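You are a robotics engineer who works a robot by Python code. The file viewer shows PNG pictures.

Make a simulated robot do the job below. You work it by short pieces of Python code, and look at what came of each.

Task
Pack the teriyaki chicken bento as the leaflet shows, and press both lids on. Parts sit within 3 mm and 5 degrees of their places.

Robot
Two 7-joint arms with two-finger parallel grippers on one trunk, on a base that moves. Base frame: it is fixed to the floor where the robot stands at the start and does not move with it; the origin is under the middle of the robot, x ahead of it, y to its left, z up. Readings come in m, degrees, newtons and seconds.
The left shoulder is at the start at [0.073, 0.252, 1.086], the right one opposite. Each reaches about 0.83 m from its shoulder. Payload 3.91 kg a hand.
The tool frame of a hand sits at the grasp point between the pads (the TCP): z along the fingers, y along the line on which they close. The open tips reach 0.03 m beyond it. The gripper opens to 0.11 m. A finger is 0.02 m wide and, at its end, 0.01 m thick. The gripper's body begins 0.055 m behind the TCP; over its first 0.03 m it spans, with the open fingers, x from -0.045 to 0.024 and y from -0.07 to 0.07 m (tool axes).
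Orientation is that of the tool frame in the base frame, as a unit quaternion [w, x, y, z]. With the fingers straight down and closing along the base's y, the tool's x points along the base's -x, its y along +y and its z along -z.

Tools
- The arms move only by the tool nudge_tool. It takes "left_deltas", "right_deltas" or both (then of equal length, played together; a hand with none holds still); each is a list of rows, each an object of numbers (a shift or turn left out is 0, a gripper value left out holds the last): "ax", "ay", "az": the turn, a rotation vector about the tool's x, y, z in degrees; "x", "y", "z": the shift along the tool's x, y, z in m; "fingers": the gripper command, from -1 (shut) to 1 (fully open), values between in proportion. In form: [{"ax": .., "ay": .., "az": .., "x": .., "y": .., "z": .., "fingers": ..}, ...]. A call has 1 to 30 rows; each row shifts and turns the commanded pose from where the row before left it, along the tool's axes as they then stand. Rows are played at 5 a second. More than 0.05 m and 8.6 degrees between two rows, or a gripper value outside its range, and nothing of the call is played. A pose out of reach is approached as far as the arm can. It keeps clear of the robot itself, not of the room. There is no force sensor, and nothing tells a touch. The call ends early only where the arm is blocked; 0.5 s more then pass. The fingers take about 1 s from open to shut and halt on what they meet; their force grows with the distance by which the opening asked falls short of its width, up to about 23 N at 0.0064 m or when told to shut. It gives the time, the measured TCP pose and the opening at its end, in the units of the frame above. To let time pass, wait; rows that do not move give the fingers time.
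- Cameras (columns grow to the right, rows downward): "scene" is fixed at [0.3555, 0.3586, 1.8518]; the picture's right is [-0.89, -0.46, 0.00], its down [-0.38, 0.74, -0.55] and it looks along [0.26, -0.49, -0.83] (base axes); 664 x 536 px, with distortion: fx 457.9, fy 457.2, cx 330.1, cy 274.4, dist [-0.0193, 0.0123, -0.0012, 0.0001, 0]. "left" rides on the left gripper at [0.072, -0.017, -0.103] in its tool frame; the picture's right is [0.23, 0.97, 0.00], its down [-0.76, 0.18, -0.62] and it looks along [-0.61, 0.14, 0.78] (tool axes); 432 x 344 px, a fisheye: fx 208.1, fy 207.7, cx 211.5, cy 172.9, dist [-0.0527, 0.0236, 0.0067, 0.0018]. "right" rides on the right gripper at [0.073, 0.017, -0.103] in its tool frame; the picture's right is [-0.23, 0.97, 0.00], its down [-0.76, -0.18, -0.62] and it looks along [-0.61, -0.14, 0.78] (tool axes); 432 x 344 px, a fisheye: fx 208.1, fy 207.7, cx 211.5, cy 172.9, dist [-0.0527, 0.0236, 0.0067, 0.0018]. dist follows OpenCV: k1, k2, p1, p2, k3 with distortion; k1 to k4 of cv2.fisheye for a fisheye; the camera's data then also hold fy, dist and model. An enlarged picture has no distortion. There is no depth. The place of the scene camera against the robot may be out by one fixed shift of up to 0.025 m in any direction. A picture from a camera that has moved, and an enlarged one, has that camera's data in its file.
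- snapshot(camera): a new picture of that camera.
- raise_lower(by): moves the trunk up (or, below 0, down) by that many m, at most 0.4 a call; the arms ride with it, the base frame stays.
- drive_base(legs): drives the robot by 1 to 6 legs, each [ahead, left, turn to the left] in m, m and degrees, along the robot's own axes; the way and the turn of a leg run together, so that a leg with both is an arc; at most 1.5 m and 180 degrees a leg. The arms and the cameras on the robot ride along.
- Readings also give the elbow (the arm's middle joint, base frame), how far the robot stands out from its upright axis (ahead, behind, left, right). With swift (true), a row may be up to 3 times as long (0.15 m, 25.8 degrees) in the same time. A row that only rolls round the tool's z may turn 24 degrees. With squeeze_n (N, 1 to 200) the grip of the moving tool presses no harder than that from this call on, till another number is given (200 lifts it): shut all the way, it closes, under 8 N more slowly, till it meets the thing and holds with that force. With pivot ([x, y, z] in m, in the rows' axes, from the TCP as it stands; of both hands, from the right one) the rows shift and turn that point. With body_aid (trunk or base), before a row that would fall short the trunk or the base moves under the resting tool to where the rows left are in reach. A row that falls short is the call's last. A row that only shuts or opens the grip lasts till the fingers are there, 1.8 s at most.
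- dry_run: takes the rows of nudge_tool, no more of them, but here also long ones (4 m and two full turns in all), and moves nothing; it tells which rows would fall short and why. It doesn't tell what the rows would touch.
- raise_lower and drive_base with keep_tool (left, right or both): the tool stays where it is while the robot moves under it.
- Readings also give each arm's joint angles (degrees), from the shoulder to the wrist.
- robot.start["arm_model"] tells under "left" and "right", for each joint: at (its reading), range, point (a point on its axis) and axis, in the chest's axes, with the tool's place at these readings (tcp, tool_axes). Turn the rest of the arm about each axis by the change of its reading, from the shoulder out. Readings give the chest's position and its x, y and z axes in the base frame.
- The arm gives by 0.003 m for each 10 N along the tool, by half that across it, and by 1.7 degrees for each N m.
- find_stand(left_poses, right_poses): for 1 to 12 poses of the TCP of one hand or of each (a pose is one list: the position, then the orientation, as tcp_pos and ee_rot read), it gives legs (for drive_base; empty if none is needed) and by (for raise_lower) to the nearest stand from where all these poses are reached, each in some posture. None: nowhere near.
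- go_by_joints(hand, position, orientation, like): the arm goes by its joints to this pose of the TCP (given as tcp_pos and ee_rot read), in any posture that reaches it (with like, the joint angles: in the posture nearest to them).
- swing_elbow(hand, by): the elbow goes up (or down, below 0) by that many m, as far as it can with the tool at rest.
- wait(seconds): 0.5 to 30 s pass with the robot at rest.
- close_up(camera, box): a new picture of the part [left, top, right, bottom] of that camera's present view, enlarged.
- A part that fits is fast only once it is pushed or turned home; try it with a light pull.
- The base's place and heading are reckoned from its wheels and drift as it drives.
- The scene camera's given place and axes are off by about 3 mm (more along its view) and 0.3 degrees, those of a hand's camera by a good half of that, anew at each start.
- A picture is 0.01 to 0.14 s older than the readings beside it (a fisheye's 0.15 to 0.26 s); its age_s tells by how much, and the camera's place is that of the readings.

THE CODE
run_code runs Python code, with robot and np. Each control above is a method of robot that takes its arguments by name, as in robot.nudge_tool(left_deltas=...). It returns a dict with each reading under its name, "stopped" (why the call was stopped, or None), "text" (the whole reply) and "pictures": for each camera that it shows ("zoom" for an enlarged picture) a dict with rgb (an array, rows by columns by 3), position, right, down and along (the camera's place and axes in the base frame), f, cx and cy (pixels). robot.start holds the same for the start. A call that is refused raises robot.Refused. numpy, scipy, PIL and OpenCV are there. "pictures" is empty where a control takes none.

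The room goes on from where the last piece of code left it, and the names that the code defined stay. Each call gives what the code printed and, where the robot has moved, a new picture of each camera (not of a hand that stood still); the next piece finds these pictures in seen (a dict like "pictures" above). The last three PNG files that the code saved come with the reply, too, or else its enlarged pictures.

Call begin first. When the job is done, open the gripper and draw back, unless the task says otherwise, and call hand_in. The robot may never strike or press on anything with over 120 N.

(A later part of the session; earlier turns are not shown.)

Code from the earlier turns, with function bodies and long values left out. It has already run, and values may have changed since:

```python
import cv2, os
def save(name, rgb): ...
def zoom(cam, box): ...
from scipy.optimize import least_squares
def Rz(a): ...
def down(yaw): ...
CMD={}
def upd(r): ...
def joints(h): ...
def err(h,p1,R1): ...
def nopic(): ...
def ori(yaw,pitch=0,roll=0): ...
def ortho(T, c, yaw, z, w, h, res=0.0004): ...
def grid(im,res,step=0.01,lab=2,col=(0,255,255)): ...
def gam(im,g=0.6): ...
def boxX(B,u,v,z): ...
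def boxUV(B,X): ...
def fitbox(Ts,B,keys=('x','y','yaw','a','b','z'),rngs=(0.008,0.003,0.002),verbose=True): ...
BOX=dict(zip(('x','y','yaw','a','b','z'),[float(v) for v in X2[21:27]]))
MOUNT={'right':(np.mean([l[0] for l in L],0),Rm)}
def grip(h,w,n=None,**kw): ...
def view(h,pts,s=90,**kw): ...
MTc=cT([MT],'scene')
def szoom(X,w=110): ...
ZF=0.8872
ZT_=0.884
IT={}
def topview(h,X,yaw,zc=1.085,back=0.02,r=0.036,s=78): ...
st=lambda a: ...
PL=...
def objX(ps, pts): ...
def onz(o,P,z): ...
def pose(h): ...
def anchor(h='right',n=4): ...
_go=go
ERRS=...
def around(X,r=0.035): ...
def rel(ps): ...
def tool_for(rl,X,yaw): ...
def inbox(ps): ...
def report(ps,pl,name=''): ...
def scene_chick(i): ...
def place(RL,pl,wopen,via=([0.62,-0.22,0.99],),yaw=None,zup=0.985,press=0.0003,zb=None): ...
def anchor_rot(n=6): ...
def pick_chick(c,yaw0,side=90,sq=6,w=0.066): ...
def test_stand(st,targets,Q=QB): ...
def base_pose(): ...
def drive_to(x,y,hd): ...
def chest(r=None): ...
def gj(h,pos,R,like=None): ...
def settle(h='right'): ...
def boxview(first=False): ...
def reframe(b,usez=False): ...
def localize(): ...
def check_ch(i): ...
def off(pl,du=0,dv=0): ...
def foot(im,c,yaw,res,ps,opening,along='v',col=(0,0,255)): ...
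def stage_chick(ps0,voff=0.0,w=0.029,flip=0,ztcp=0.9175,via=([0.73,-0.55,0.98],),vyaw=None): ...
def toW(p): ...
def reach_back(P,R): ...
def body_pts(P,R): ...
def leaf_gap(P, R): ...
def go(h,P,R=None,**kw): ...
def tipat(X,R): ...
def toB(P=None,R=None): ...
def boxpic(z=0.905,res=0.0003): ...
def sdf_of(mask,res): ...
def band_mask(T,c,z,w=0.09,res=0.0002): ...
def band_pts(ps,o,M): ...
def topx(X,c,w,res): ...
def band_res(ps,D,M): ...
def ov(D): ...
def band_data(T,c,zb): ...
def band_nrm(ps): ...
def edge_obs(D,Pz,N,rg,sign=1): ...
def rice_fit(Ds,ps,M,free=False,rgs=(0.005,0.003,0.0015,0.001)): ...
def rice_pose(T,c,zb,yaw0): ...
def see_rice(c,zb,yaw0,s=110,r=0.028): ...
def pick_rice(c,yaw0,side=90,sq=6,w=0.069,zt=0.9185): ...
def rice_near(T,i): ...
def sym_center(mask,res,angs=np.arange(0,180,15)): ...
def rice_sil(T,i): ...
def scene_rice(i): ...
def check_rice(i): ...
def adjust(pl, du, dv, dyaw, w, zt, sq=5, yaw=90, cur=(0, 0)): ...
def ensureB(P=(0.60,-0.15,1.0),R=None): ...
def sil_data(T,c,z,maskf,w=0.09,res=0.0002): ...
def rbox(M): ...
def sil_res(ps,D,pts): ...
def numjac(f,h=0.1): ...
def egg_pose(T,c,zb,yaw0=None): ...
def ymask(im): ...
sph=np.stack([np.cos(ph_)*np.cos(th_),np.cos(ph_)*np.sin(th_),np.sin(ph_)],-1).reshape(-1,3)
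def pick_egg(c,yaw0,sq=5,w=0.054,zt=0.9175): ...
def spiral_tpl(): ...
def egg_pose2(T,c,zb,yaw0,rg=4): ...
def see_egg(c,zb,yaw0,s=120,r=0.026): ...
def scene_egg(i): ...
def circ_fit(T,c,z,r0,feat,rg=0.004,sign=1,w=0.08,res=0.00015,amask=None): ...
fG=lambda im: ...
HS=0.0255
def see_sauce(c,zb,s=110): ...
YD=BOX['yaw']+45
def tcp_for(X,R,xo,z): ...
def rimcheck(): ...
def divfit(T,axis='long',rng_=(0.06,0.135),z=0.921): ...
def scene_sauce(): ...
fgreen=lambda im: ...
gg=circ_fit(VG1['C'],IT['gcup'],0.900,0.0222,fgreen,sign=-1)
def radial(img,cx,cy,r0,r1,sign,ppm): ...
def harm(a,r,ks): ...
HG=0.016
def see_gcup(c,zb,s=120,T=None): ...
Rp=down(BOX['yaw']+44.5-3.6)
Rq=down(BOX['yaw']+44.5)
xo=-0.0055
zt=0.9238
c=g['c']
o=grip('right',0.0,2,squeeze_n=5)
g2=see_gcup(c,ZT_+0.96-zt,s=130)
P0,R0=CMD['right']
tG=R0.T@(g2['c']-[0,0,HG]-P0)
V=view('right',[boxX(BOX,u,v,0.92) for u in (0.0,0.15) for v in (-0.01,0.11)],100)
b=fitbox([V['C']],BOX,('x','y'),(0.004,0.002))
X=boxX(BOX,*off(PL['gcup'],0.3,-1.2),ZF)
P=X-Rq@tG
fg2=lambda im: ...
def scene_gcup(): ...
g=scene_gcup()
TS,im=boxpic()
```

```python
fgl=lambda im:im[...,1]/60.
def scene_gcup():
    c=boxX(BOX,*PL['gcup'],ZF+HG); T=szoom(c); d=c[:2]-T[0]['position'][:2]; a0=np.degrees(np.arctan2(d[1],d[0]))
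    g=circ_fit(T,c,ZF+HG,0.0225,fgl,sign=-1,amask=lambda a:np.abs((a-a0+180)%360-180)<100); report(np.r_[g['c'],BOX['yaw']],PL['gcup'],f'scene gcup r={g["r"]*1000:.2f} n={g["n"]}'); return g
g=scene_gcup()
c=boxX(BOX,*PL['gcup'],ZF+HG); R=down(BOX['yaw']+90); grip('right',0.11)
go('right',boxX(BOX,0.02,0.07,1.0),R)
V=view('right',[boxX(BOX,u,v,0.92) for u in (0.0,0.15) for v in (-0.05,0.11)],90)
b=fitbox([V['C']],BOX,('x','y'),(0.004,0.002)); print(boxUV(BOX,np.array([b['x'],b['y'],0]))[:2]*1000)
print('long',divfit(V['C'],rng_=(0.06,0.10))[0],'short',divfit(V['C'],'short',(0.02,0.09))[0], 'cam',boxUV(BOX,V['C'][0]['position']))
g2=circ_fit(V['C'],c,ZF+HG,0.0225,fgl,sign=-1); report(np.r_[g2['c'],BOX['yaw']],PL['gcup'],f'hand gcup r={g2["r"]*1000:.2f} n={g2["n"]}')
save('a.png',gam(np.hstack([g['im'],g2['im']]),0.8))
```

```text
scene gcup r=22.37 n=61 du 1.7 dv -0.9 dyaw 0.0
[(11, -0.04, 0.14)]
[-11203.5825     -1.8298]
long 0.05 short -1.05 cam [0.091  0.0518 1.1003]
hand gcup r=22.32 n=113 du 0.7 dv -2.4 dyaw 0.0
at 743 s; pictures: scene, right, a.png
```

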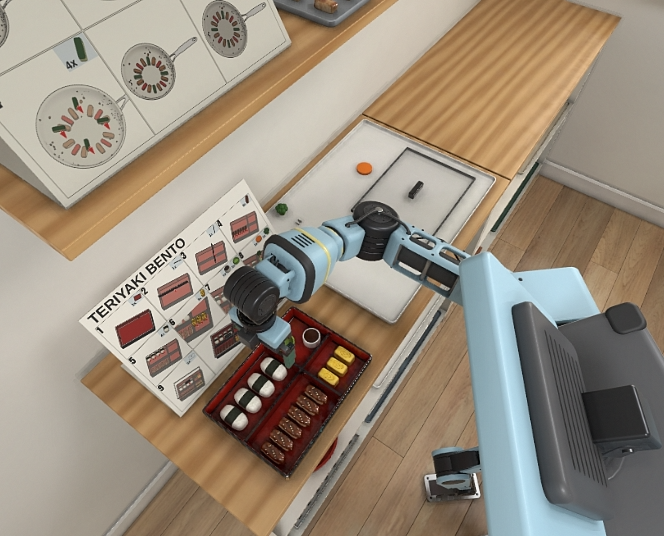

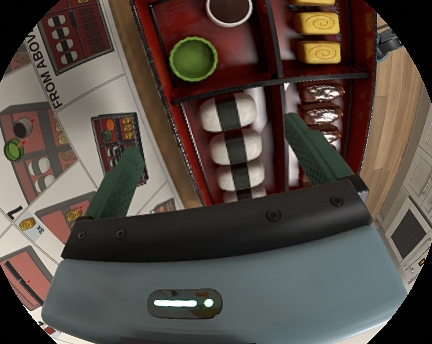

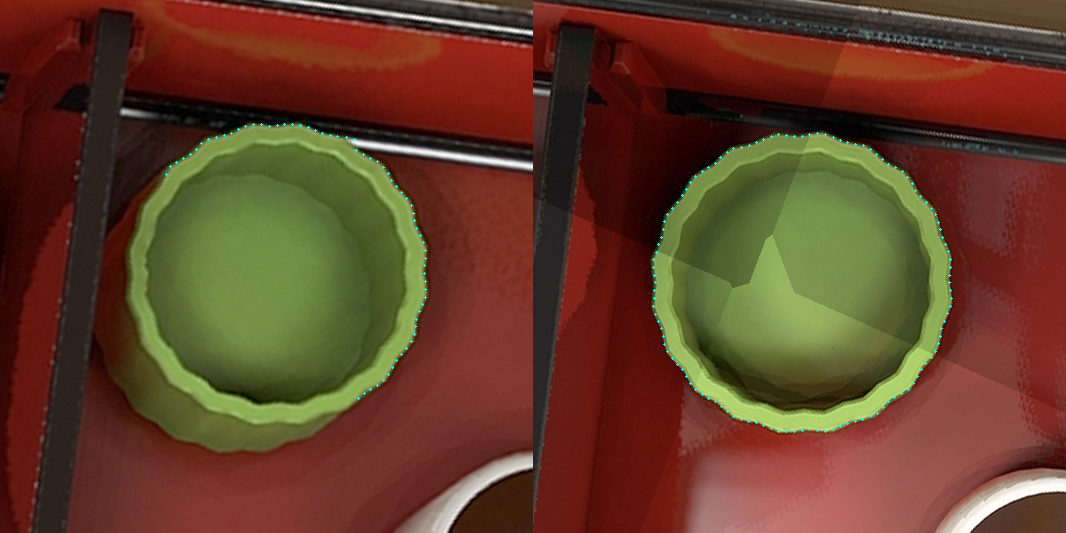

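```python
cur=boxX(BOX,*off(PL['gcup'],1.1,-1.8),ZF); grip('right',0.049)
P=tcp_for(cur,Rq,-0.0058,0.928)
go('right',[P[0],P[1],0.985],Rq); ERRS[:]=ERRS[-1:]; go('right',[P[0],P[1],0.965],step=0.01); anchor()
V=view('right',around(cur+[0,0,HG],0.026),120,m=0); d=cur[:2]-V['C'][0]['position'][:2]; a0=np.degrees(np.arctan2(d[1],d[0]))
g=circ_fit(V['C'],cur,ZF+HG,0.0225,fgl,sign=-1,amask=lambda a:np.abs((a-a0+180)%360-180)<95); report(np.r_[g['c'],BOX['yaw']],PL['gcup'],f'hand gcup r={g["r"]*1000:.2f} n={g["n"]}')
assert abs(g['r']-0.0224)<0.0006 and np.linalg.norm(g['c'][:2]-cur[:2])<0.002
P=tcp_for(g['c'],Rq,-0.0058,0.928)
go('right',P+[0,0,0.012],step=0.008); go('right',P,step=0.004); print(grip('right',0,1,squeeze_n=4))
dl=boxX(BOX,-0.0014,0.0011,0)-boxX(BOX,0,0,0)
go('right',P+dl+[0,0,0.001],step=0.001); go('right',P+dl,step=0.001,free=False)
print(grip('right',0.0481,1)); go('right',P+dl+[0,0,0.012],step=0.004); go('right',[P[0],P[1],0.99],step=0.012)
go('right',[0.60,-0.20,1.005]); g=scene_gcup(); scene_sauce()
c=boxX(BOX,*PL['gcup'],ZF+HG); im=ortho(szoom(c),g['c'],BOX['yaw'],ZF+HG,0.06,0.06,0.0001).astype(float); a,r=radial(im[...,1],299.5,299.5,21,24,-1,10); k=(a<np.radians(144))|(a>=np.radians(324)); print(harm(a[k],r[k],(20,)))
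nopic()
```

```text
anchor [-0.  -1.2  0.7] [ 0.16 -0.13 -0.25]
hand gcup r=22.39 n=58 du 1.7 dv -1.3 dyaw 0.0
0.0444
0.0488
scene gcup r=22.35 n=59 du 0.9 dv 1.2 dyaw 0.0
scene sauce r=16.98 n=120 du 0.2 dv 0.7 dyaw 0.0
{20: (0.29, -0.2)}
at 760 s; pictures: scene, right
```

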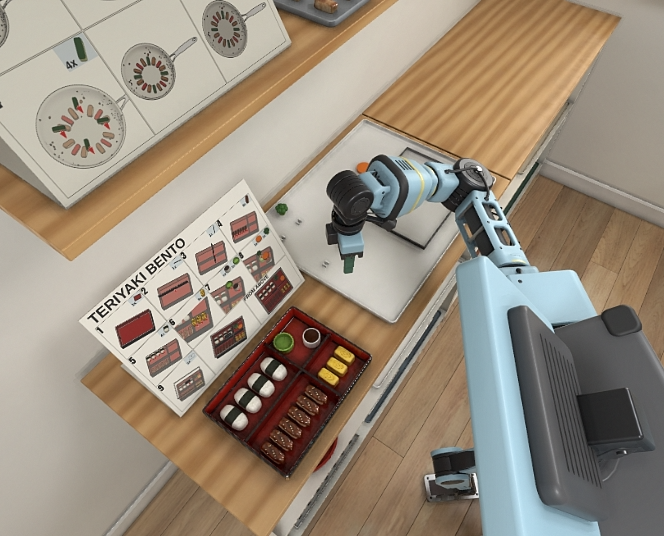

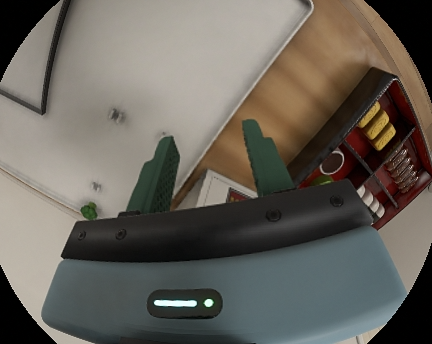

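```python
go('right',[0.56,-0.16,1.02])
drive_to(0.073,-0.063,40); settle(); print(joints('right'))
grip('right',0.11)
V=localize()
go('right',[0.60,-0.15,1.0],down(40)); go('right',[0.66,-0.40,1.0],down(20))
VO1=topview('right',IT['olid'],20,zc=1.07,back=0.0,r=0.03,s=90)
go('right',[0.70,-0.575,0.95],ori(0,15)); VO2=view('right',around(IT['olid'],0.028),110,m=0)
res=0.00015
r1=[grid(gam(ortho(T,IT['olid'],0,0.892,0.06,0.066,res),0.8),res,0.005) for T in (VO1['C'],VO2['C'],MTc)]
save('a.png',np.hstack(r1))
for T in (VO1['C'],VO2['C'],MTc): print(T[0]['position']-IT['olid'])
```

```text
base [ 0.073 -0.063 40.048] [0.574, 0.307, 0.639, 0.651]
[ 124.6   88.7  -68.9  122.1  103.7 -110.5   33.9]
[(34, 0.0, 0.04), (10, -0.02, 0.07), (7, 0.02, 0.03)]
box seen at d(mm) [ 1.  -0.7  1.6] dyaw -0.35
[(25, 0.01, 0.05), (20, 0.0, 0.06), (9, -0.02, 0.07)]
box seen at d(mm) [-0.4  0.3  0.4] dyaw 0.27
[0.    0.    0.177]
[-0.1183  0.021   0.1355]
[-0.3714  0.9339  0.9459]
at 779 s; pictures: scene, right, left, a.png
```

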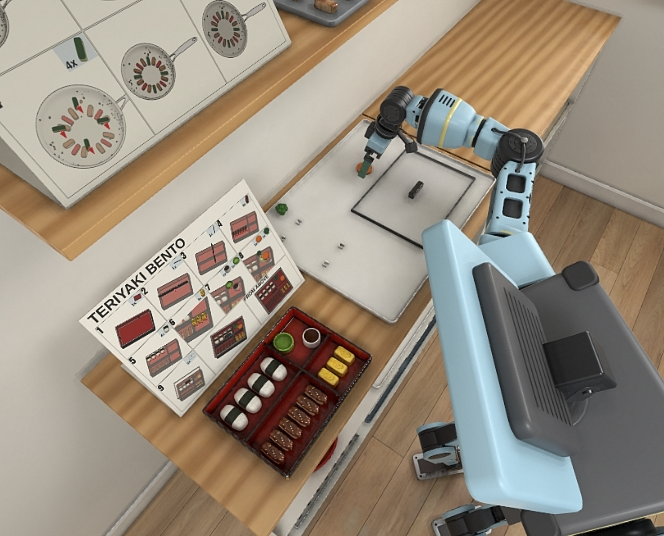

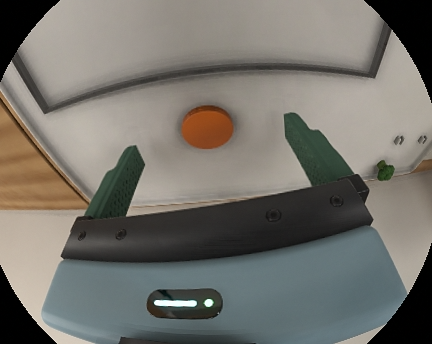

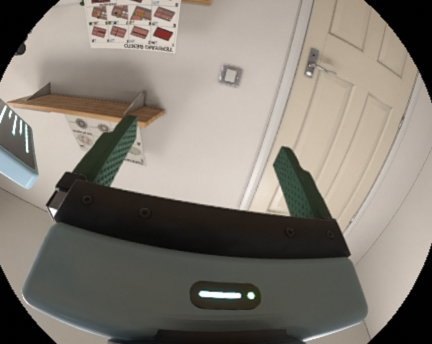

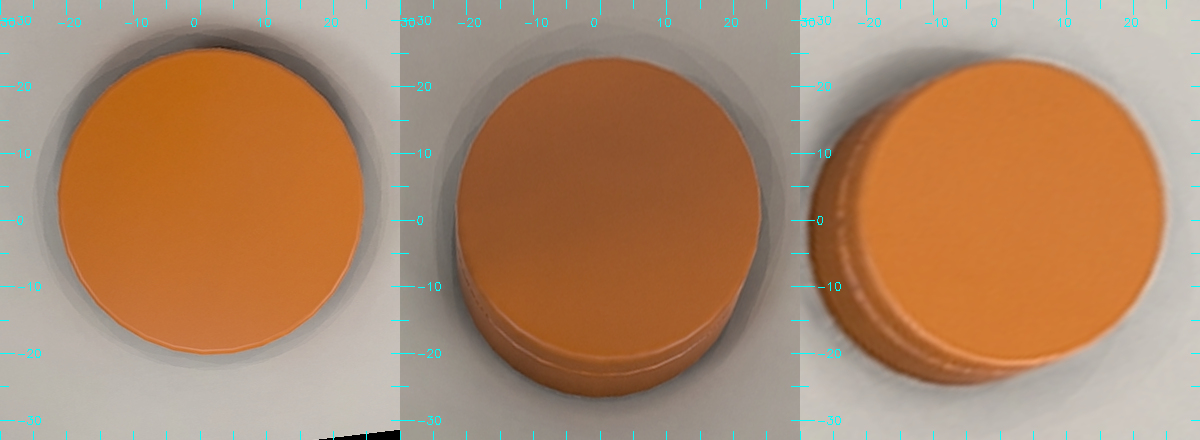

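```python
HO=0.008
forg=lambda im:(im[...,0]-im[...,2])/(im[...,0]+15)
def far(T,c,span=100):
    d=np.asarray(c[:2])-T[0]['position'][:2]; a0=np.degrees(np.arctan2(d[1],d[0])); return lambda a:np.abs((a-a0+180)%360-180)<span
def see_olid(c,zb,s=130,feat=None):
    T=view('right',around([c[0],c[1],zb+HO],0.027),s,m=0)['C']; g=circ_fit(T,c,zb+HO,0.023,feat or forg,sign=-1,amask=far(T,c)); print('olid',g['c'],round(g['r']*1000,2),g['n']); g['T']=T; return g
g=circ_fit(VO1['C'],IT['olid'],0.892,0.023,forg,sign=-1,rg=0.006); c=g['c']; print(c,g['r'],g['n'])
R=down(YD); xo=0.006; zt=0.9155
go('right',tcp_for(c,R,xo,0.975),R); grip('right',0.055); ERRS[:]=ERRS[-1:]
go('right',tcp_for(c,R,xo,0.96),step=0.01); go('right',tcp_for(c,R,xo,0.945),step=0.01); anchor()
g=see_olid(c,ZT_); assert np.linalg.norm(g['c'][:2]-c[:2])<0.004 and abs(g['r']-0.023)<0.0006; c=g['c']
go('right',tcp_for(c,R,xo,0.93),step=0.008); go('right',tcp_for(c,R,xo,zt),step=0.004); print(err('right',*CMD['right'])[0].round(1))
g1=see_olid(c,ZT_)
o=grip('right',0.0,2,squeeze_n=7); print(o); assert 0.042<o<0.048
go('right',tcp_for(c,R,xo,0.955),step=0.008)
g2=see_olid(c,ZT_+0.955-zt); P0,R0=CMD['right']; tO=R0.T@(g2['c']-[0,0,HO]-P0); print(tO)
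save('a.png',gam(np.hstack([g1['im'],g2['im']]),0.8))
```

```text
[ 0.7265 -0.5795  0.892 ] 0.023024644506267827 120
anchor [0.4 0.6 0.4] [0.07 0.02 0.19]
olid [ 0.7271 -0.5793  0.892 ] 23.01 67
[2.  0.5 0.3]
olid [ 0.7264 -0.5795  0.892 ] 22.92 67
0.046
olid [ 0.7266 -0.5798  0.9315] 22.92 66
[ 0.0067 -0.      0.0315]
at 793 s; pictures: scene, right, a.png
```

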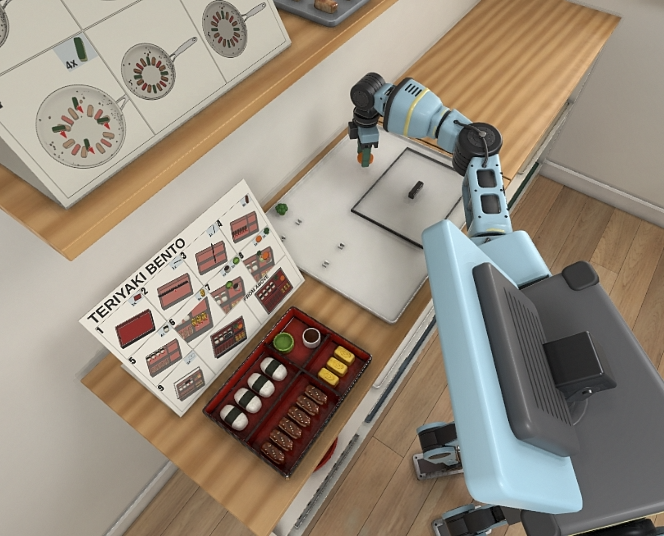

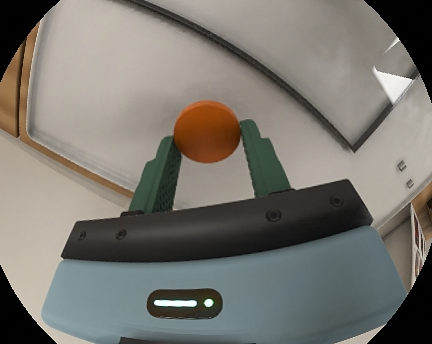

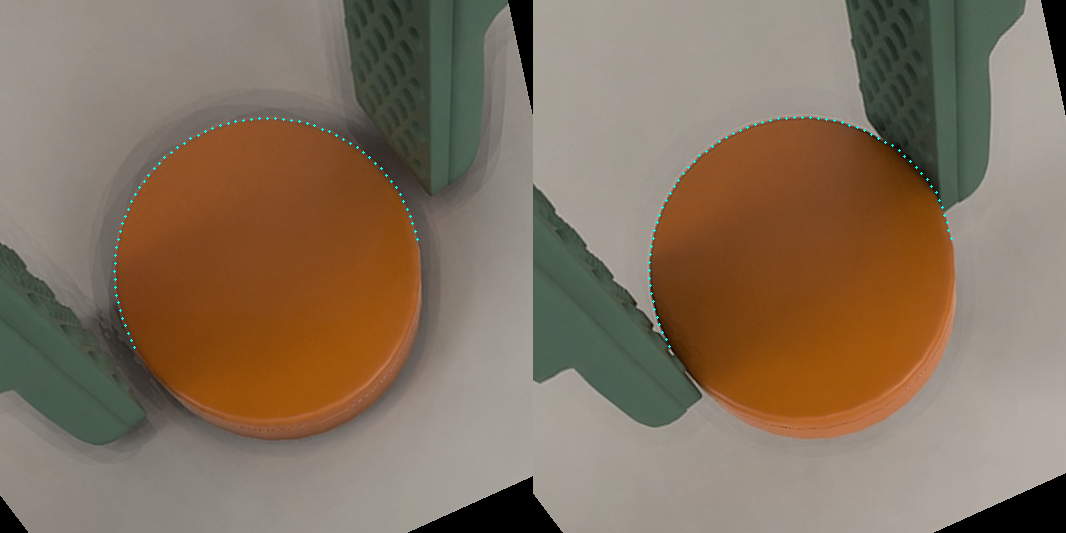

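```python
tO[0]=0.0065
go('right',[P0[0],P0[1],0.995],step=0.015); go('right',[0.66,-0.36,0.995]); ensureB((0.60,-0.13,1.0)); print(joints('right'))
Xs=boxX(BOX,*off(PL['sauce'],0.2,0.6),ZF+HS)
def cup_from_hand():
    T=view('right',around(Xs,0.022),90,m=0)['C']; o=T[0]['position']; P0,R0=CMD['right']
    Lc=onz(o,P0+R0@tO+[0,0,HO/2],Xs[2]); Lr=0.023*(o[2]-Xs[2])/(o[2]-(P0+R0@tO)[2]-HO/2)+0.0035
    am=lambda a:np.hypot(Xs[0]+0.017*np.cos(np.radians(a))-Lc[0],Xs[1]+0.017*np.sin(np.radians(a))-Lc[1])>Lr
    g=circ_fit(T,Xs,Xs[2],0.017,fG,rg=0.003,amask=am); k=0.017/g['r']; c2=o+(g['c']-o)*k
    print('cup',(boxUV(BOX,g['c'])-boxUV(BOX,Xs))*1000,round(g['r']*1000,2),g['n'],'| by radius',(boxUV(BOX,c2)-boxUV(BOX,Xs))*1000); return g
P=Xs-R@tO; 
go('right',[P[0],P[1],1.03]); ERRS[:]=ERRS[-1:]; go('right',[P[0],P[1],1.02],step=0.01); go('right',[P[0],P[1],1.012],step=0.01); anchor()
ga=cup_from_hand()
go('right',[P[0],P[1],0.985],step=0.01); gb=cup_from_hand()
save('a.png',gam(np.hstack([ga['im'],gb['im']]),0.8))
```

```text
[ 101.5   82.6  -47.4  128.2  102.9 -109.8   49.9]
anchor [-0.1  0.6  0.3] [-0.02  0.07  0.15]
cup [-0.2246  0.9003  0.    ] 17.09 65 | by radius [-0.0529  0.5846  1.0593]
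cup [-1.0137  1.088   0.    ] 17.2 43 | by radius [-0.6155  0.3843  2.0379]
at 803 s; pictures: scene, right, a.png
```

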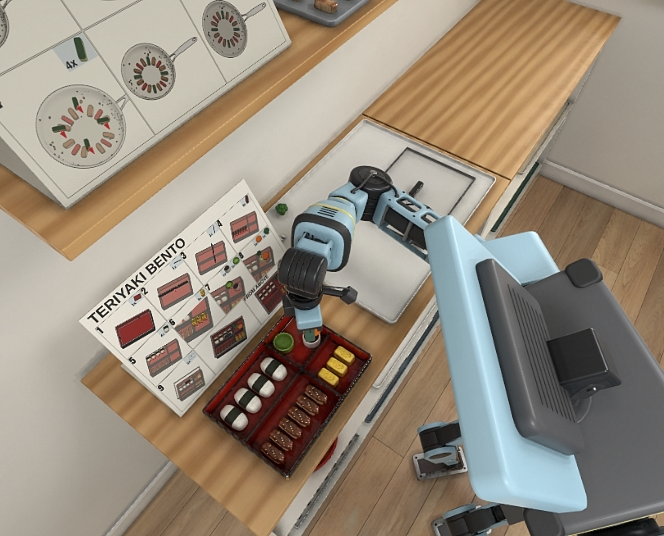

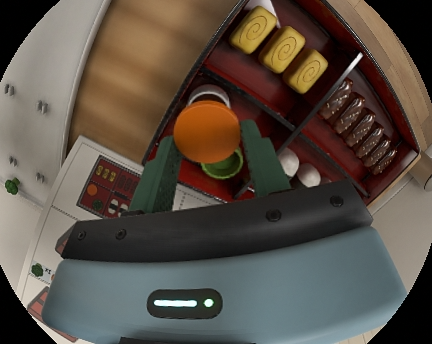

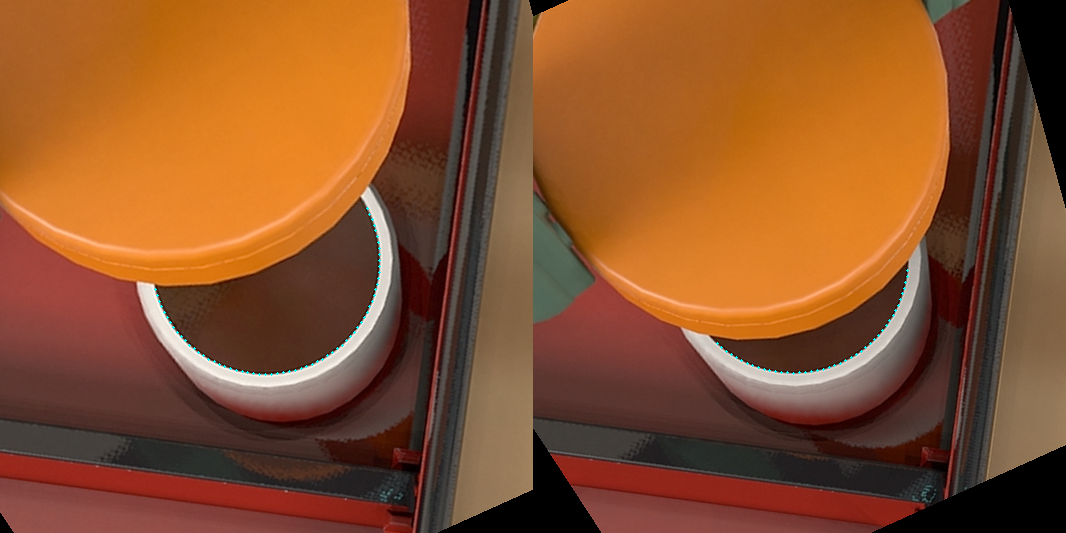

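```python
Xs2=boxX(BOX,*off(PL['sauce'],0.2-0.4,0.6+0.6),ZF+HS); P=Xs2-R@tO
go('right',[P[0],P[1],0.96],step=0.008); go('right',[P[0],P[1],0.949],step=0.004)
ims=[]
fo2=lambda im:np.log(im[...,1]+15)-np.log(im[...,2]+25)*0.8
def lid_inhand():
    P0,R0=CMD['right']; c=P0+R0@tO; T=view('right',around(c+[0,0,HO],0.03),135,m=0)['C']; g=circ_fit(T,c,c[2]+HO,0.023,fo2,sign=-1,rg=0.003,amask=far(T,c,75))
    print('   in hand',(R0.T@(g['c']-[0,0,HO]-P0)*1000).round(2),round(g['r']*1000,2),g['n']); return g
for z in (0.947,0.944,0.942,0.940,0.938):
    go('right',[P[0],P[1],z],step=0.001,free=False); print(z,pose('right')[0][2]); g=lid_inhand(); ims.append(g['im'])
save('a.png',gam(np.hstack([ims[0],ims[-1]]),0.8))
```

```text
0.947 0.9463
   in hand [ 6.26 -0.07 31.5 ] 22.74 45
0.944 0.9428
   in hand [ 6.16 -0.09 31.5 ] 22.67 47
0.942 0.9411
   in hand [ 6.25 -0.06 31.5 ] 22.72 49
0.94 0.9399
   in hand [ 6.22 -0.07 31.5 ] 22.71 50
0.938 0.9387
   in hand [ 6.23 -0.06 31.5 ] 22.73 50
at 811 s; pictures: scene, right, a.png
```

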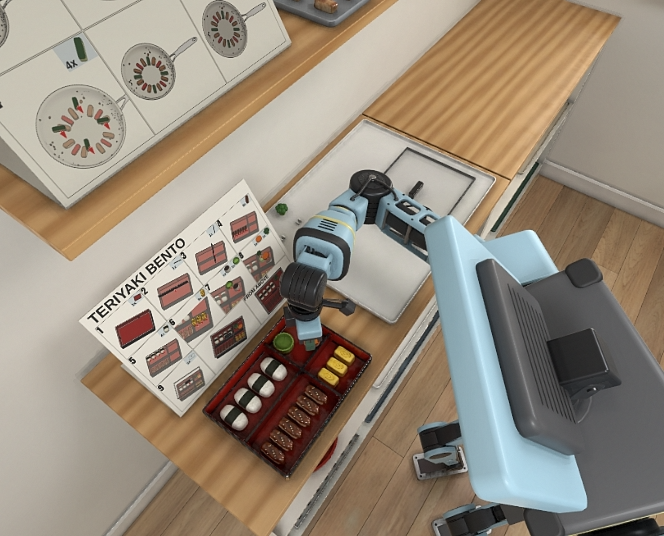

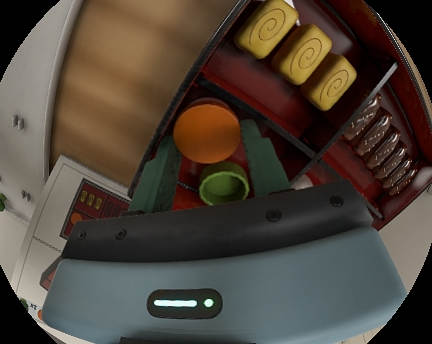

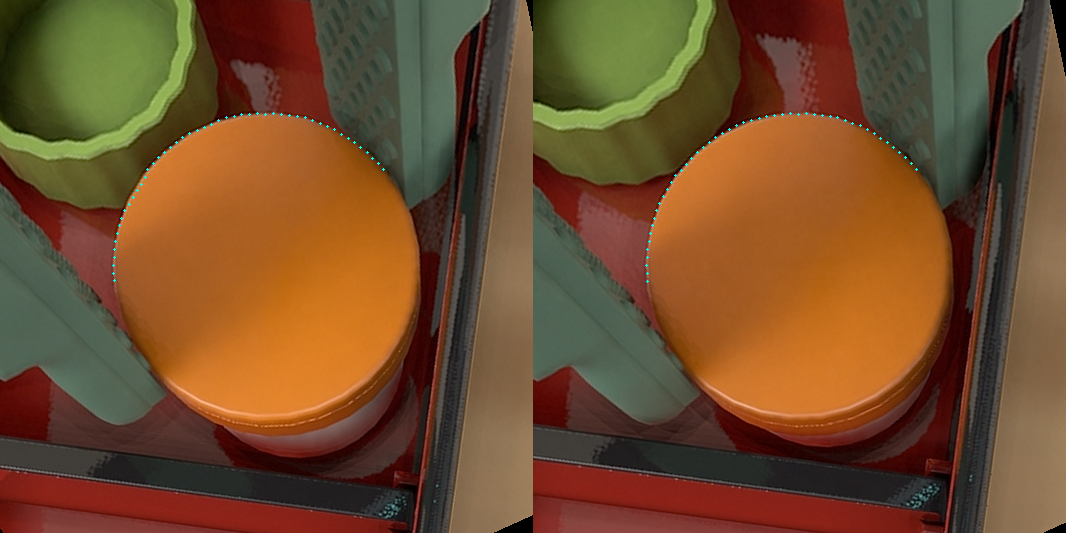

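```python
for z in (0.9365,):
    go('right',[P[0],P[1],z],step=0.001,free=False); print(z,pose('right')[0][2]); g=lid_inhand()
go('right',[P[0],P[1],0.9395],step=0.0015,free=False); print(pose('right')[0][2])
print(grip('right',0.0495,1))
go('right',[P[0],P[1],0.955],step=0.004); go('right',[P[0],P[1],0.985],step=0.012)
go('right',[0.60,-0.16,1.0])
fo3=lambda im:im[...,1]/50.
def scene_olid(zt=0.9157):
    c=boxX(BOX,*PL['sauce'],zt); T=szoom(c); g=circ_fit(T,c,zt,0.023,fo3,sign=-1,amask=far(T,c,100)); report(np.r_[g['c'],BOX['yaw']],PL['sauce'],f'scene olid r={g["r"]*1000:.2f} n={g["n"]}'); g['T']=T; return g
gA=scene_olid()
save('a.png',gam(ortho(gA['T'],boxX(BOX,*PL['sauce'],0),BOX['yaw'],0.9157,0.08,0.08,0.00012),0.7))
```

```text
0.9365 0.9385
   in hand [ 6.2  -0.06 31.5 ] 22.7 50
0.9401
0.0499
scene olid r=23.04 n=67 du 0.1 dv 0.5 dyaw 0.0
at 817 s; pictures: scene, right, a.png
```

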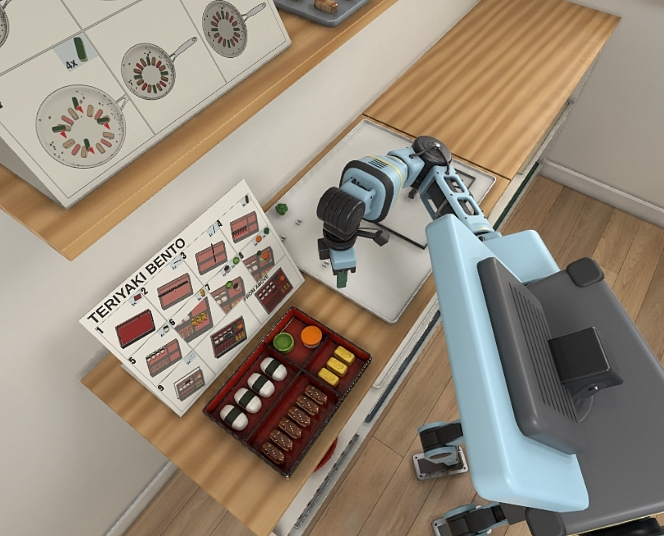

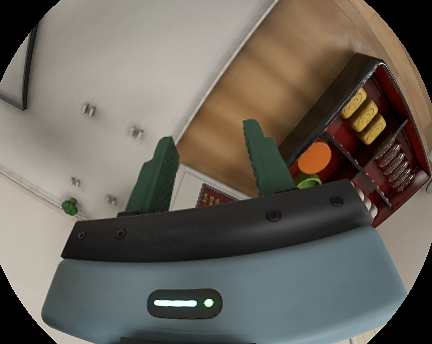

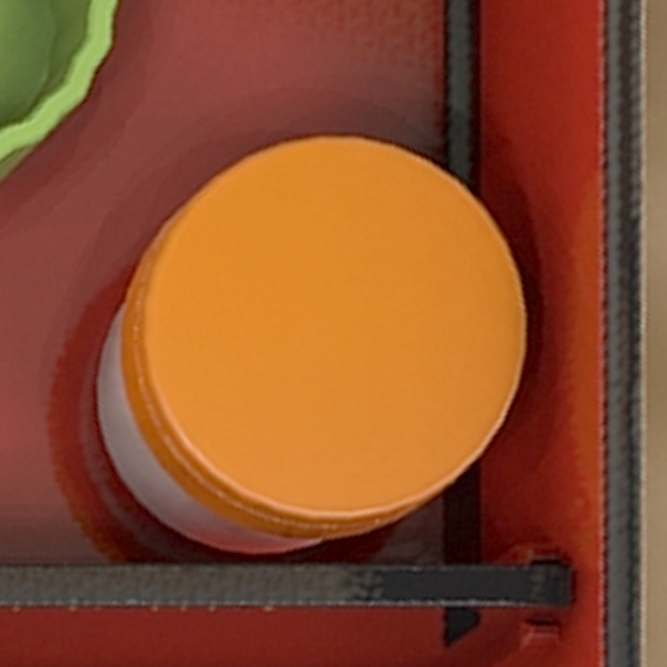

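```python
grip('right',0.0,1,squeeze_n=10)
Xc=gA['c']
go('right',[Xc[0],Xc[1],0.99]); ERRS[:]=ERRS[-1:]; go('right',[Xc[0],Xc[1],0.975]); go('right',[Xc[0],Xc[1],0.96],step=0.008); anchor()
go('right',[Xc[0],Xc[1],0.95],step=0.005)
log=[]
for z in (0.948,0.946,0.944,0.942,0.940,0.938,0.9365):
    _go(*('right',[Xc[0],Xc[1],z],CMD['right'][1]),step=0.001,quiet=True); log.append((z,round(float(pose('right')[0][2]),4)))
print(log); upd(robot.wait(seconds=1.0)); print(pose('right')[0])
go('right',[Xc[0],Xc[1],0.95],step=0.004,free=False); go('right',[Xc[0],Xc[1],0.99],step=0.015)
go('right',[0.60,-0.16,1.0]); gB=scene_olid(); scene_gcup()
nopic()
```

```text
anchor [-0.8 -0.9  0.3] [-0.01  0.04  0.19]
[(0.948, 0.9467), (0.946, 0.9468), (0.944, 0.9466), (0.942, 0.9465), (0.94, 0.9464), (0.938, 0.9463), (0.9365, 0.9463)]
[ 0.5958 -0.0218  0.9463]
scene olid r=23.06 n=67 du -0.3 dv 0.3 dyaw 0.0
scene gcup r=22.35 n=58 du 0.9 dv 1.4 dyaw 0.0
at 832 s; pictures: scene, right
```

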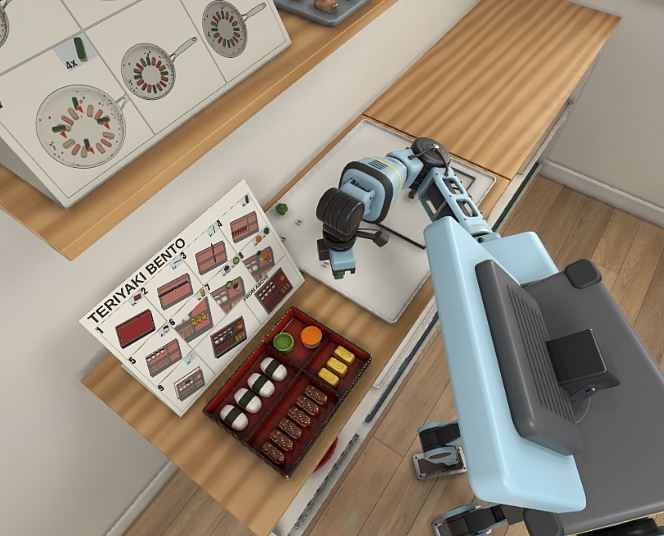

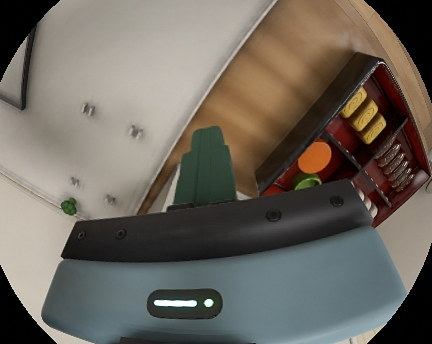

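```python
grip('right',0.0505); c=boxX(BOX,*off(PL['sauce'],0,0.5),0.9155); R=down(YD)
P=tcp_for(c,R,0.006,0.985); go('right',P,R); ERRS[:]=ERRS[-1:]; go('right',[P[0],P[1],0.97],step=0.01); go('right',[P[0],P[1],0.96],step=0.01); anchor()
T=view('right',around(c,0.03),120,m=0)['C']; g=circ_fit(T,c,0.9155,0.0228,fo2,sign=-1,rg=0.003,amask=far(T,c,85)); report(np.r_[g['c'],BOX['yaw']],PL['sauce'],f'hand r={g["r"]*1000:.2f} n={g["n"]}')
assert np.linalg.norm(g['c'][:2]-c[:2])<0.002
P=tcp_for(g['c'],R,0.006,0.9395); go('right',P+[0,0,0.008],step=0.006); go('right',P,step=0.003)
print(grip('right',0,1,squeeze_n=5))
def tooln(): robot.wait(seconds=0.5); return zoom('right',[170,80,242,152])['rgb']
a=tooln(); z0=pose('right')[0][2]
go('right',P+[0,0,0.002],step=0.001,free=False); b=tooln(); print(z0,pose('right')[0][2])
go('right',P,step=0.001,free=False); c_=tooln()
def en(i): return cv2.resize(gam(i[40:200,60:380],0.5),None,fx=3,fy=3,interpolation=cv2.INTER_CUBIC)
save('a.png',np.vstack([en(a),en(b)]))
```

```text
anchor [ 0.3  0.5 -0.1] [0.16 0.13 0.19]
hand r=22.89 n=57 du -0.3 dv 1.0 dyaw 0.0
0.0457
0.9389 0.9408
at 841 s; pictures: scene, right, a.png
```

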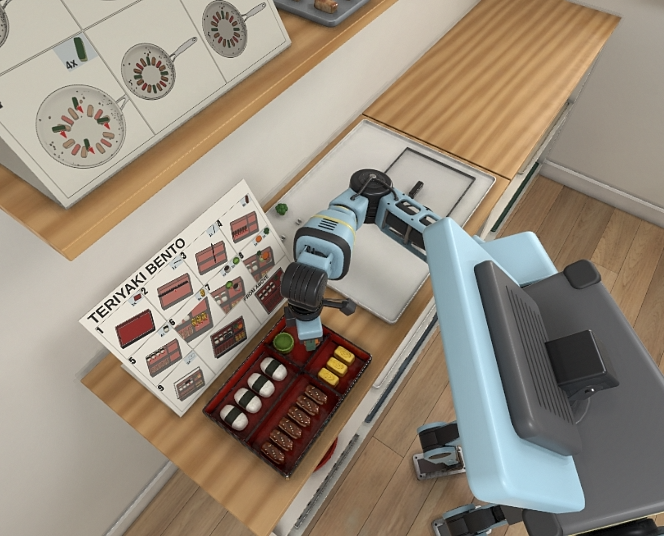

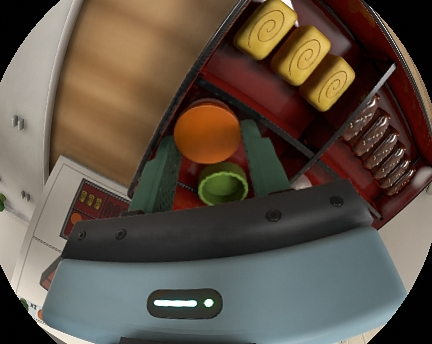

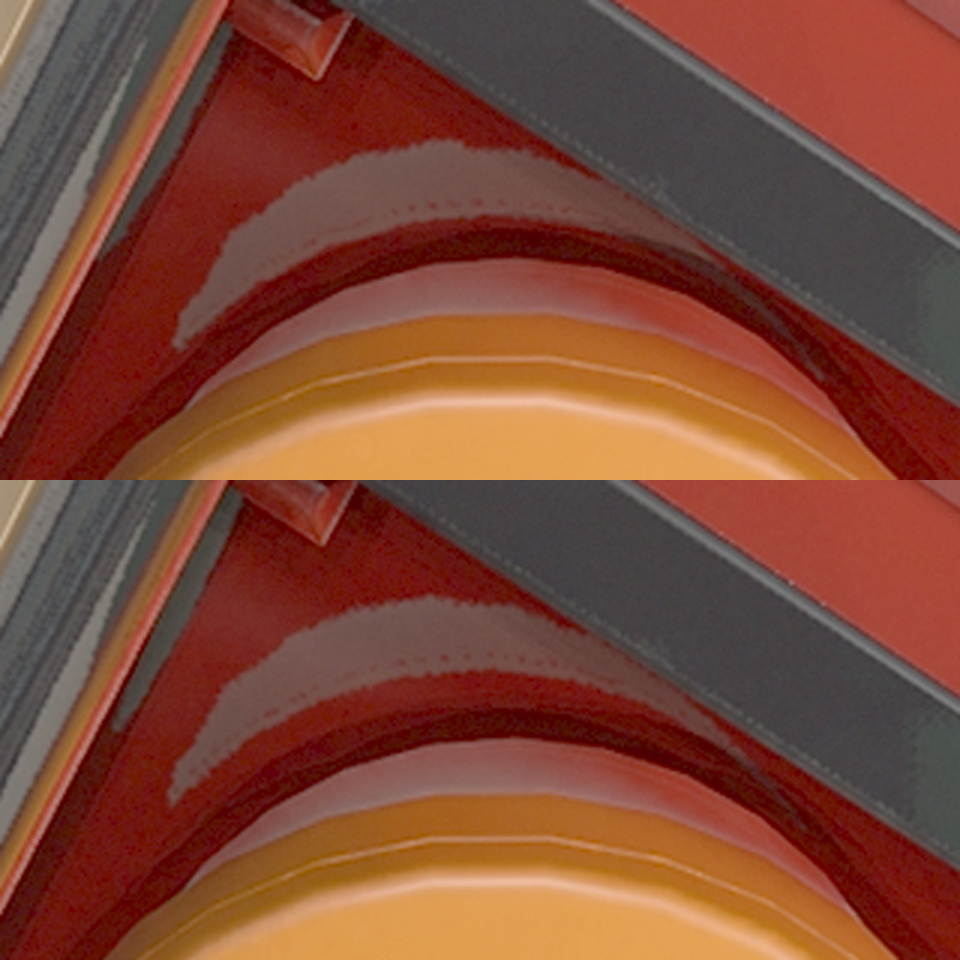

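```python
go('right',P-[0,0,0.0004],step=0.001,free=False); print(grip('right',0.0493,1))
go('right',[P[0],P[1],0.955],step=0.004); go('right',[P[0],P[1],0.995],step=0.012)
go('right',[0.60,-0.16,1.0]); scene_olid(); grip('right',0.08)
go('right',[0.70,-0.32,1.0],down(60))
cb=IT['broc']
# view 1: camera nearly above, tool y along the wall is not possible, so look from the side direction
R=ori(82,-8,-14); t,_=MOUNT['right']; P=np.array([cb[0]-0.04,cb[1],1.075])-R@t; print(P,reach_back(P,R),leaf_gap(P,R))
go('right',P,R); VB1=view('right',around(cb,0.025),75,m=0)
R=ori(-8,20); P=np.array([cb[0]-0.045,cb[1]+0.006,0.96]); print(reach_back(P,R))
go('right',[0.76,-0.32,0.99],ori(30,10)); go('right',P,R); VB2=view('right',around(cb,0.025),90,m=0)
res=0.00012
r1=[grid(gam(ortho(T,cb,BOX['yaw'],0.908,0.05,0.07,res),0.7),res,0.005) for T in (VB1['C'],VB2['C'],MTc)]
save('a.png',np.hstack(r1))
for T in (VB1['C'],VB2['C'],MTc): print((T[0]['position']-cb)@Rz(BOX['yaw']))
```

```text
0.0499
scene olid r=23.06 n=67 du -0.5 dv 0.2 dyaw 0.0
[ 0.8617 -0.2715  0.9731] -0.0003896231813894161 0.01886711176813244
Traceback (most recent call last):
  File "code110", line 9, in <module>
    go('right',P,R); VB1=view('right',around(cb,0.025),75,m=0)
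    ~~^^^^^^^^^^^^^
  File "code69", line 14, in go
    if reach_back(p,Rs)>-0.006: raise RuntimeError(f'wall {reach_back(p,Rs):.3f} at {s:.1f}')
                                ^^^^^^^^^^^^^^^^^^^^^^^^^^^^^^^^^^^^^^^^^^^^^^^^^^^^^^^^^^^^^
RuntimeError: wall -0.000 at 1.0
at 849 s; pictures: scene, right, 1982_zoom.png
```

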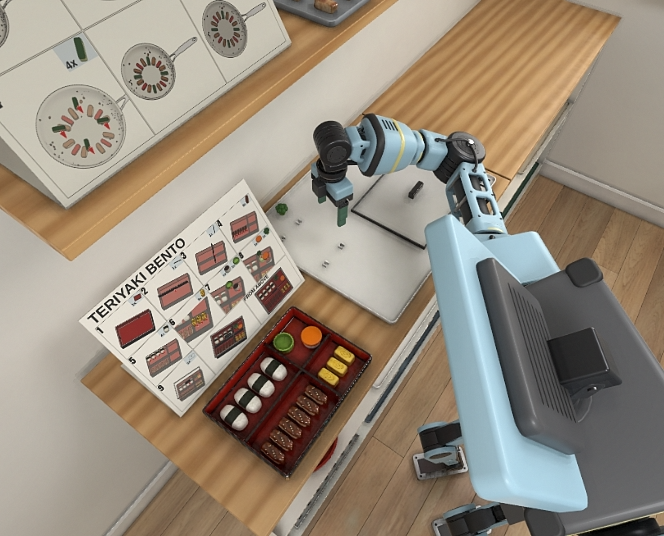

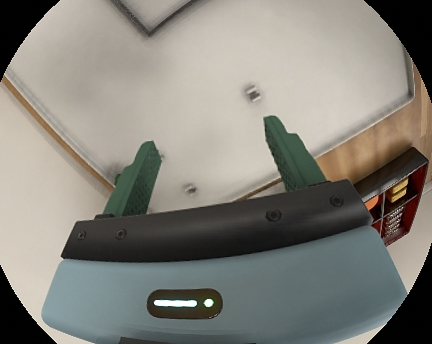

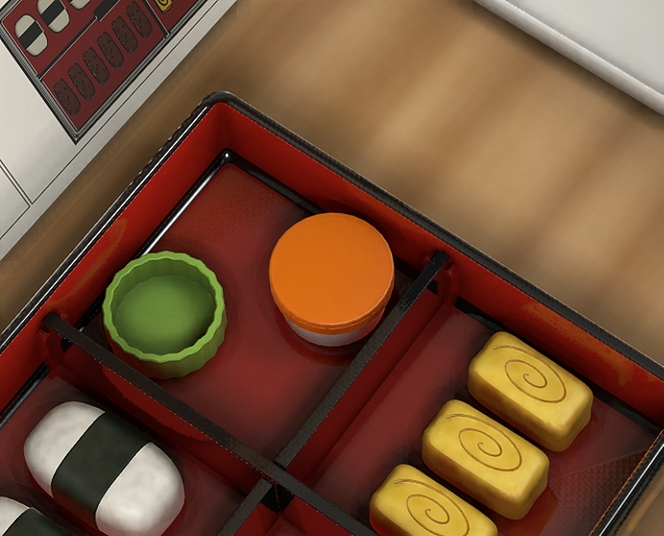

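```python
R=ori(82,0,-14); t,_=MOUNT['right']; P=np.array([cb[0]-0.06,cb[1]-0.02,1.075])-R@t; print(P,reach_back(P,R),leaf_gap(P,R))
go('right',P,R); VB1=view('right',around(cb,0.025),75,m=0)
R=ori(-8,20); P=np.array([cb[0]-0.04,cb[1]+0.006,0.965]); print(reach_back(P,R))
go('right',[0.77,-0.32,0.99],ori(30,10)); go('right',P,R); VB2=view('right',around(cb,0.025),90,m=0)
res=0.00012
r1=[grid(gam(ortho(T,cb,BOX['yaw'],0.908,0.05,0.07,res),0.7),res,0.005) for T in (VB1['C'],VB2['C'],MTc)]
save('a.png',np.hstack(r1))
for T in (VB1['C'],VB2['C'],MTc): print((T[0]['position']-cb)@Rz(BOX['yaw']))
```

```text
[ 0.8436 -0.278   0.9821] -0.01741152253701933 0.04489884182391474
-0.07337965714760769
[-0.0568 -0.0278  0.17  ]
[-0.1413  0.0195  0.13  ]
[-0.5856  0.6061  0.9339]
at 855 s; pictures: scene, right, a.png
```

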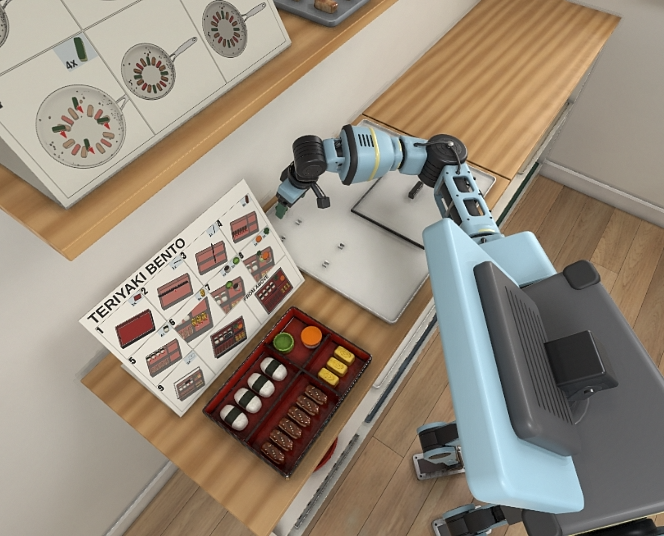

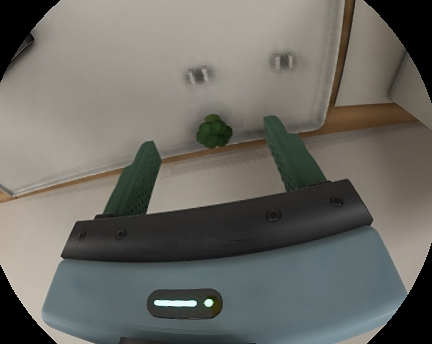

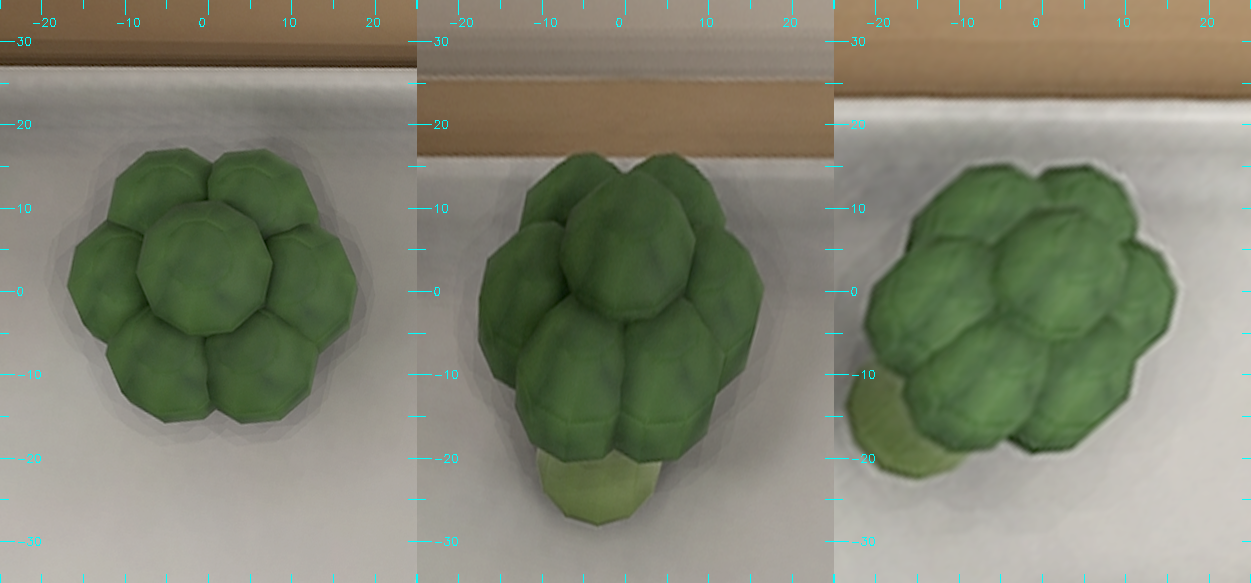

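```python
def bmask(im):
    f=cv2.GaussianBlur(im,(0,0),1).astype(float); m=(f[...,1]>1.08*f[...,0])&(f[...,1]>1.38*f[...,2])
    m=cv2.morphologyEx(m.astype(np.uint8),cv2.MORPH_CLOSE,np.ones((7,7),np.uint8)); return cv2.morphologyEx(m,cv2.MORPH_OPEN,np.ones((11,11),np.uint8))
def bpts(M):
    Rr,r,h1,h2,rs=M; s=sph[::2]; a=np.radians(np.arange(0,360,10))
    return np.vstack([s*r+[Rr*np.cos(k*np.pi/3),Rr*np.sin(k*np.pi/3),h1] for k in range(6)]+[s*r+[0,0,h2],np.stack([rs*np.cos(a),rs*np.sin(a),0*a],1)])
Db=[sil_data(T,cb,0.905,bmask,w=0.07,res=0.00015) for T in (VB1['C'],VB2['C'],MTc)]
def fb(x):
    pts=bpts(x[:5]/1000); return np.concatenate([sil_res([cb[0]+(x[5]+x[8+2*j])/1000,cb[1]+(x[6]+x[9+2*j])/1000,ZT_,BOX['yaw']+x[7]],D,pts) for j,D in enumerate(Db)]+[x[8:]*1.5])
s=least_squares(fb,np.r_[9.3,8,21,27,8.3,np.zeros(9)],jac=numjac(fb),loss='soft_l1',f_scale=0.3); print(s.x.round(2),s.fun.std()); BM=s.x[:5]/1000
def broc_pose(T,c,zb,yaw0,maskf=bmask):
    D=sil_data(T,c,zb+BM[2],maskf,w=0.07,res=0.00015); pts=bpts(BM); f=lambda x:sil_res([c[0]+x[0]/1000,c[1]+x[1]/1000,zb,yaw0+x[2]],D,pts)
    s=least_squares(f,np.zeros(3),jac=numjac(f),loss='soft_l1',f_scale=0.3); ps=np.array([c[0]+s.x[0]/1000,c[1]+s.x[1]/1000,zb,yaw0+s.x[2]]); print('broccoli',ps,round(float(s.fun.std()),2)); return dict(ps=ps,im=D['im'],rms=s.fun.std())
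pb=np.array([cb[0]+s.x[5]/1000,cb[1]+s.x[6]/1000,ZT_,BOX['yaw']+s.x[7]])
R=ori(pb[3]+30,10); xh=Rz(pb[3]+30)[:,0]
def btip(ps,dz=0): return tipat(np.array([ps[0],ps[1],ps[2]+BM[2]-0.0038+dz])-0.002*xh,R)
print(reach_back(btip(pb),R)); grip('right',0.045)
go('right',btip(pb,0.045),R); ERRS[:]=ERRS[-1:]; go('right',btip(pb,0.035),step=0.01); go('right',btip(pb,0.026),step=0.01); anchor()
f=broc_pose(view('right',around(pb[:3]+[0,0,0.015],0.022),100,m=0)['C'],pb,ZT_,pb[3]); save('a.png',gam(np.hstack([D['im'] for D in Db]+[f['im']])[::2,::2]))
```

```text
[11.33  6.38 19.39 27.68  8.47  1.84 -0.13 -1.31  0.22 -0.08  0.05  0.02 -1.27  0.05] 0.23658634660428315
-0.014234484907398611
anchor [-0.   0.3 -0.3] [ 0.13 -0.08  0.12]
broccoli [ 0.854  -0.3221  0.884  -8.4425] 0.17
at 862 s; pictures: scene, right, a.png
```

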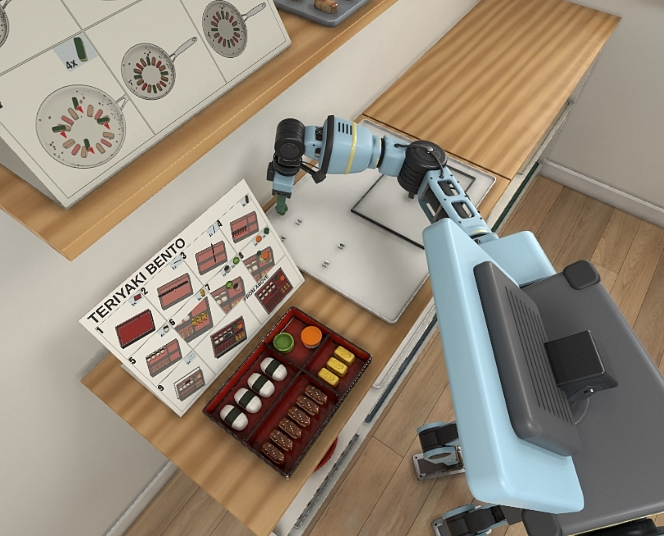

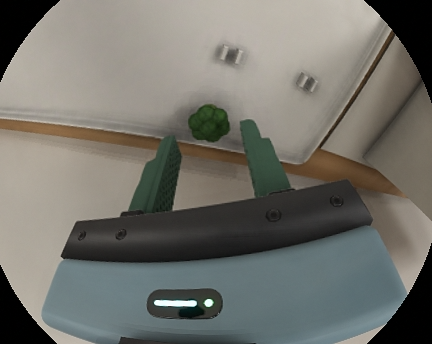

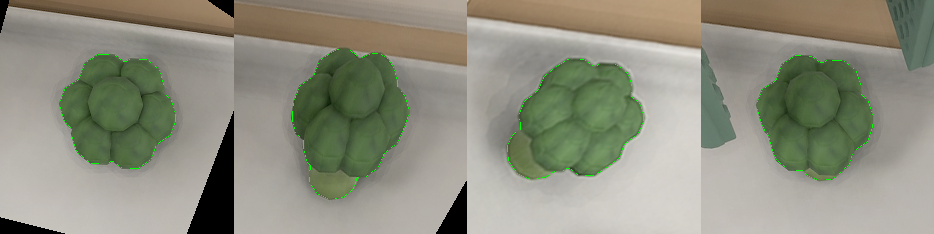

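```python
pb=f['ps']; R=ori(pb[3]+30,10); xh=Rz(pb[3]+30)[:,0]
go('right',btip(pb,0.015),R,step=0.006); go('right',btip(pb,0.0004),step=0.004); print(err('right',*CMD['right'])[0].round(1))
o=grip('right',0.0,2,squeeze_n=4); print(o); assert 0.028<o<0.038
RL=rel(pb); P0=CMD['right'][0]
go('right',P0+[0,0,0.012],step=0.004); go('right',P0+[-0.01,0,0.045],step=0.01)
P0,R0=CMD['right']; c=P0+R0@RL['t']; T=view('right',around(c+[0,0,0.015],0.025),120,m=0)['C']
f2=broc_pose(T,c,c[2],pb[3]); print(c); save('a.png',gam(f2['im']))
```

```text
[ 0.3 -0.2 -0.4]
0.0336
broccoli [  0.8436  -0.323    0.929  -10.5135] 4.33
[ 0.844  -0.3221  0.929 ]
at 868 s; pictures: scene, right, a.png
```

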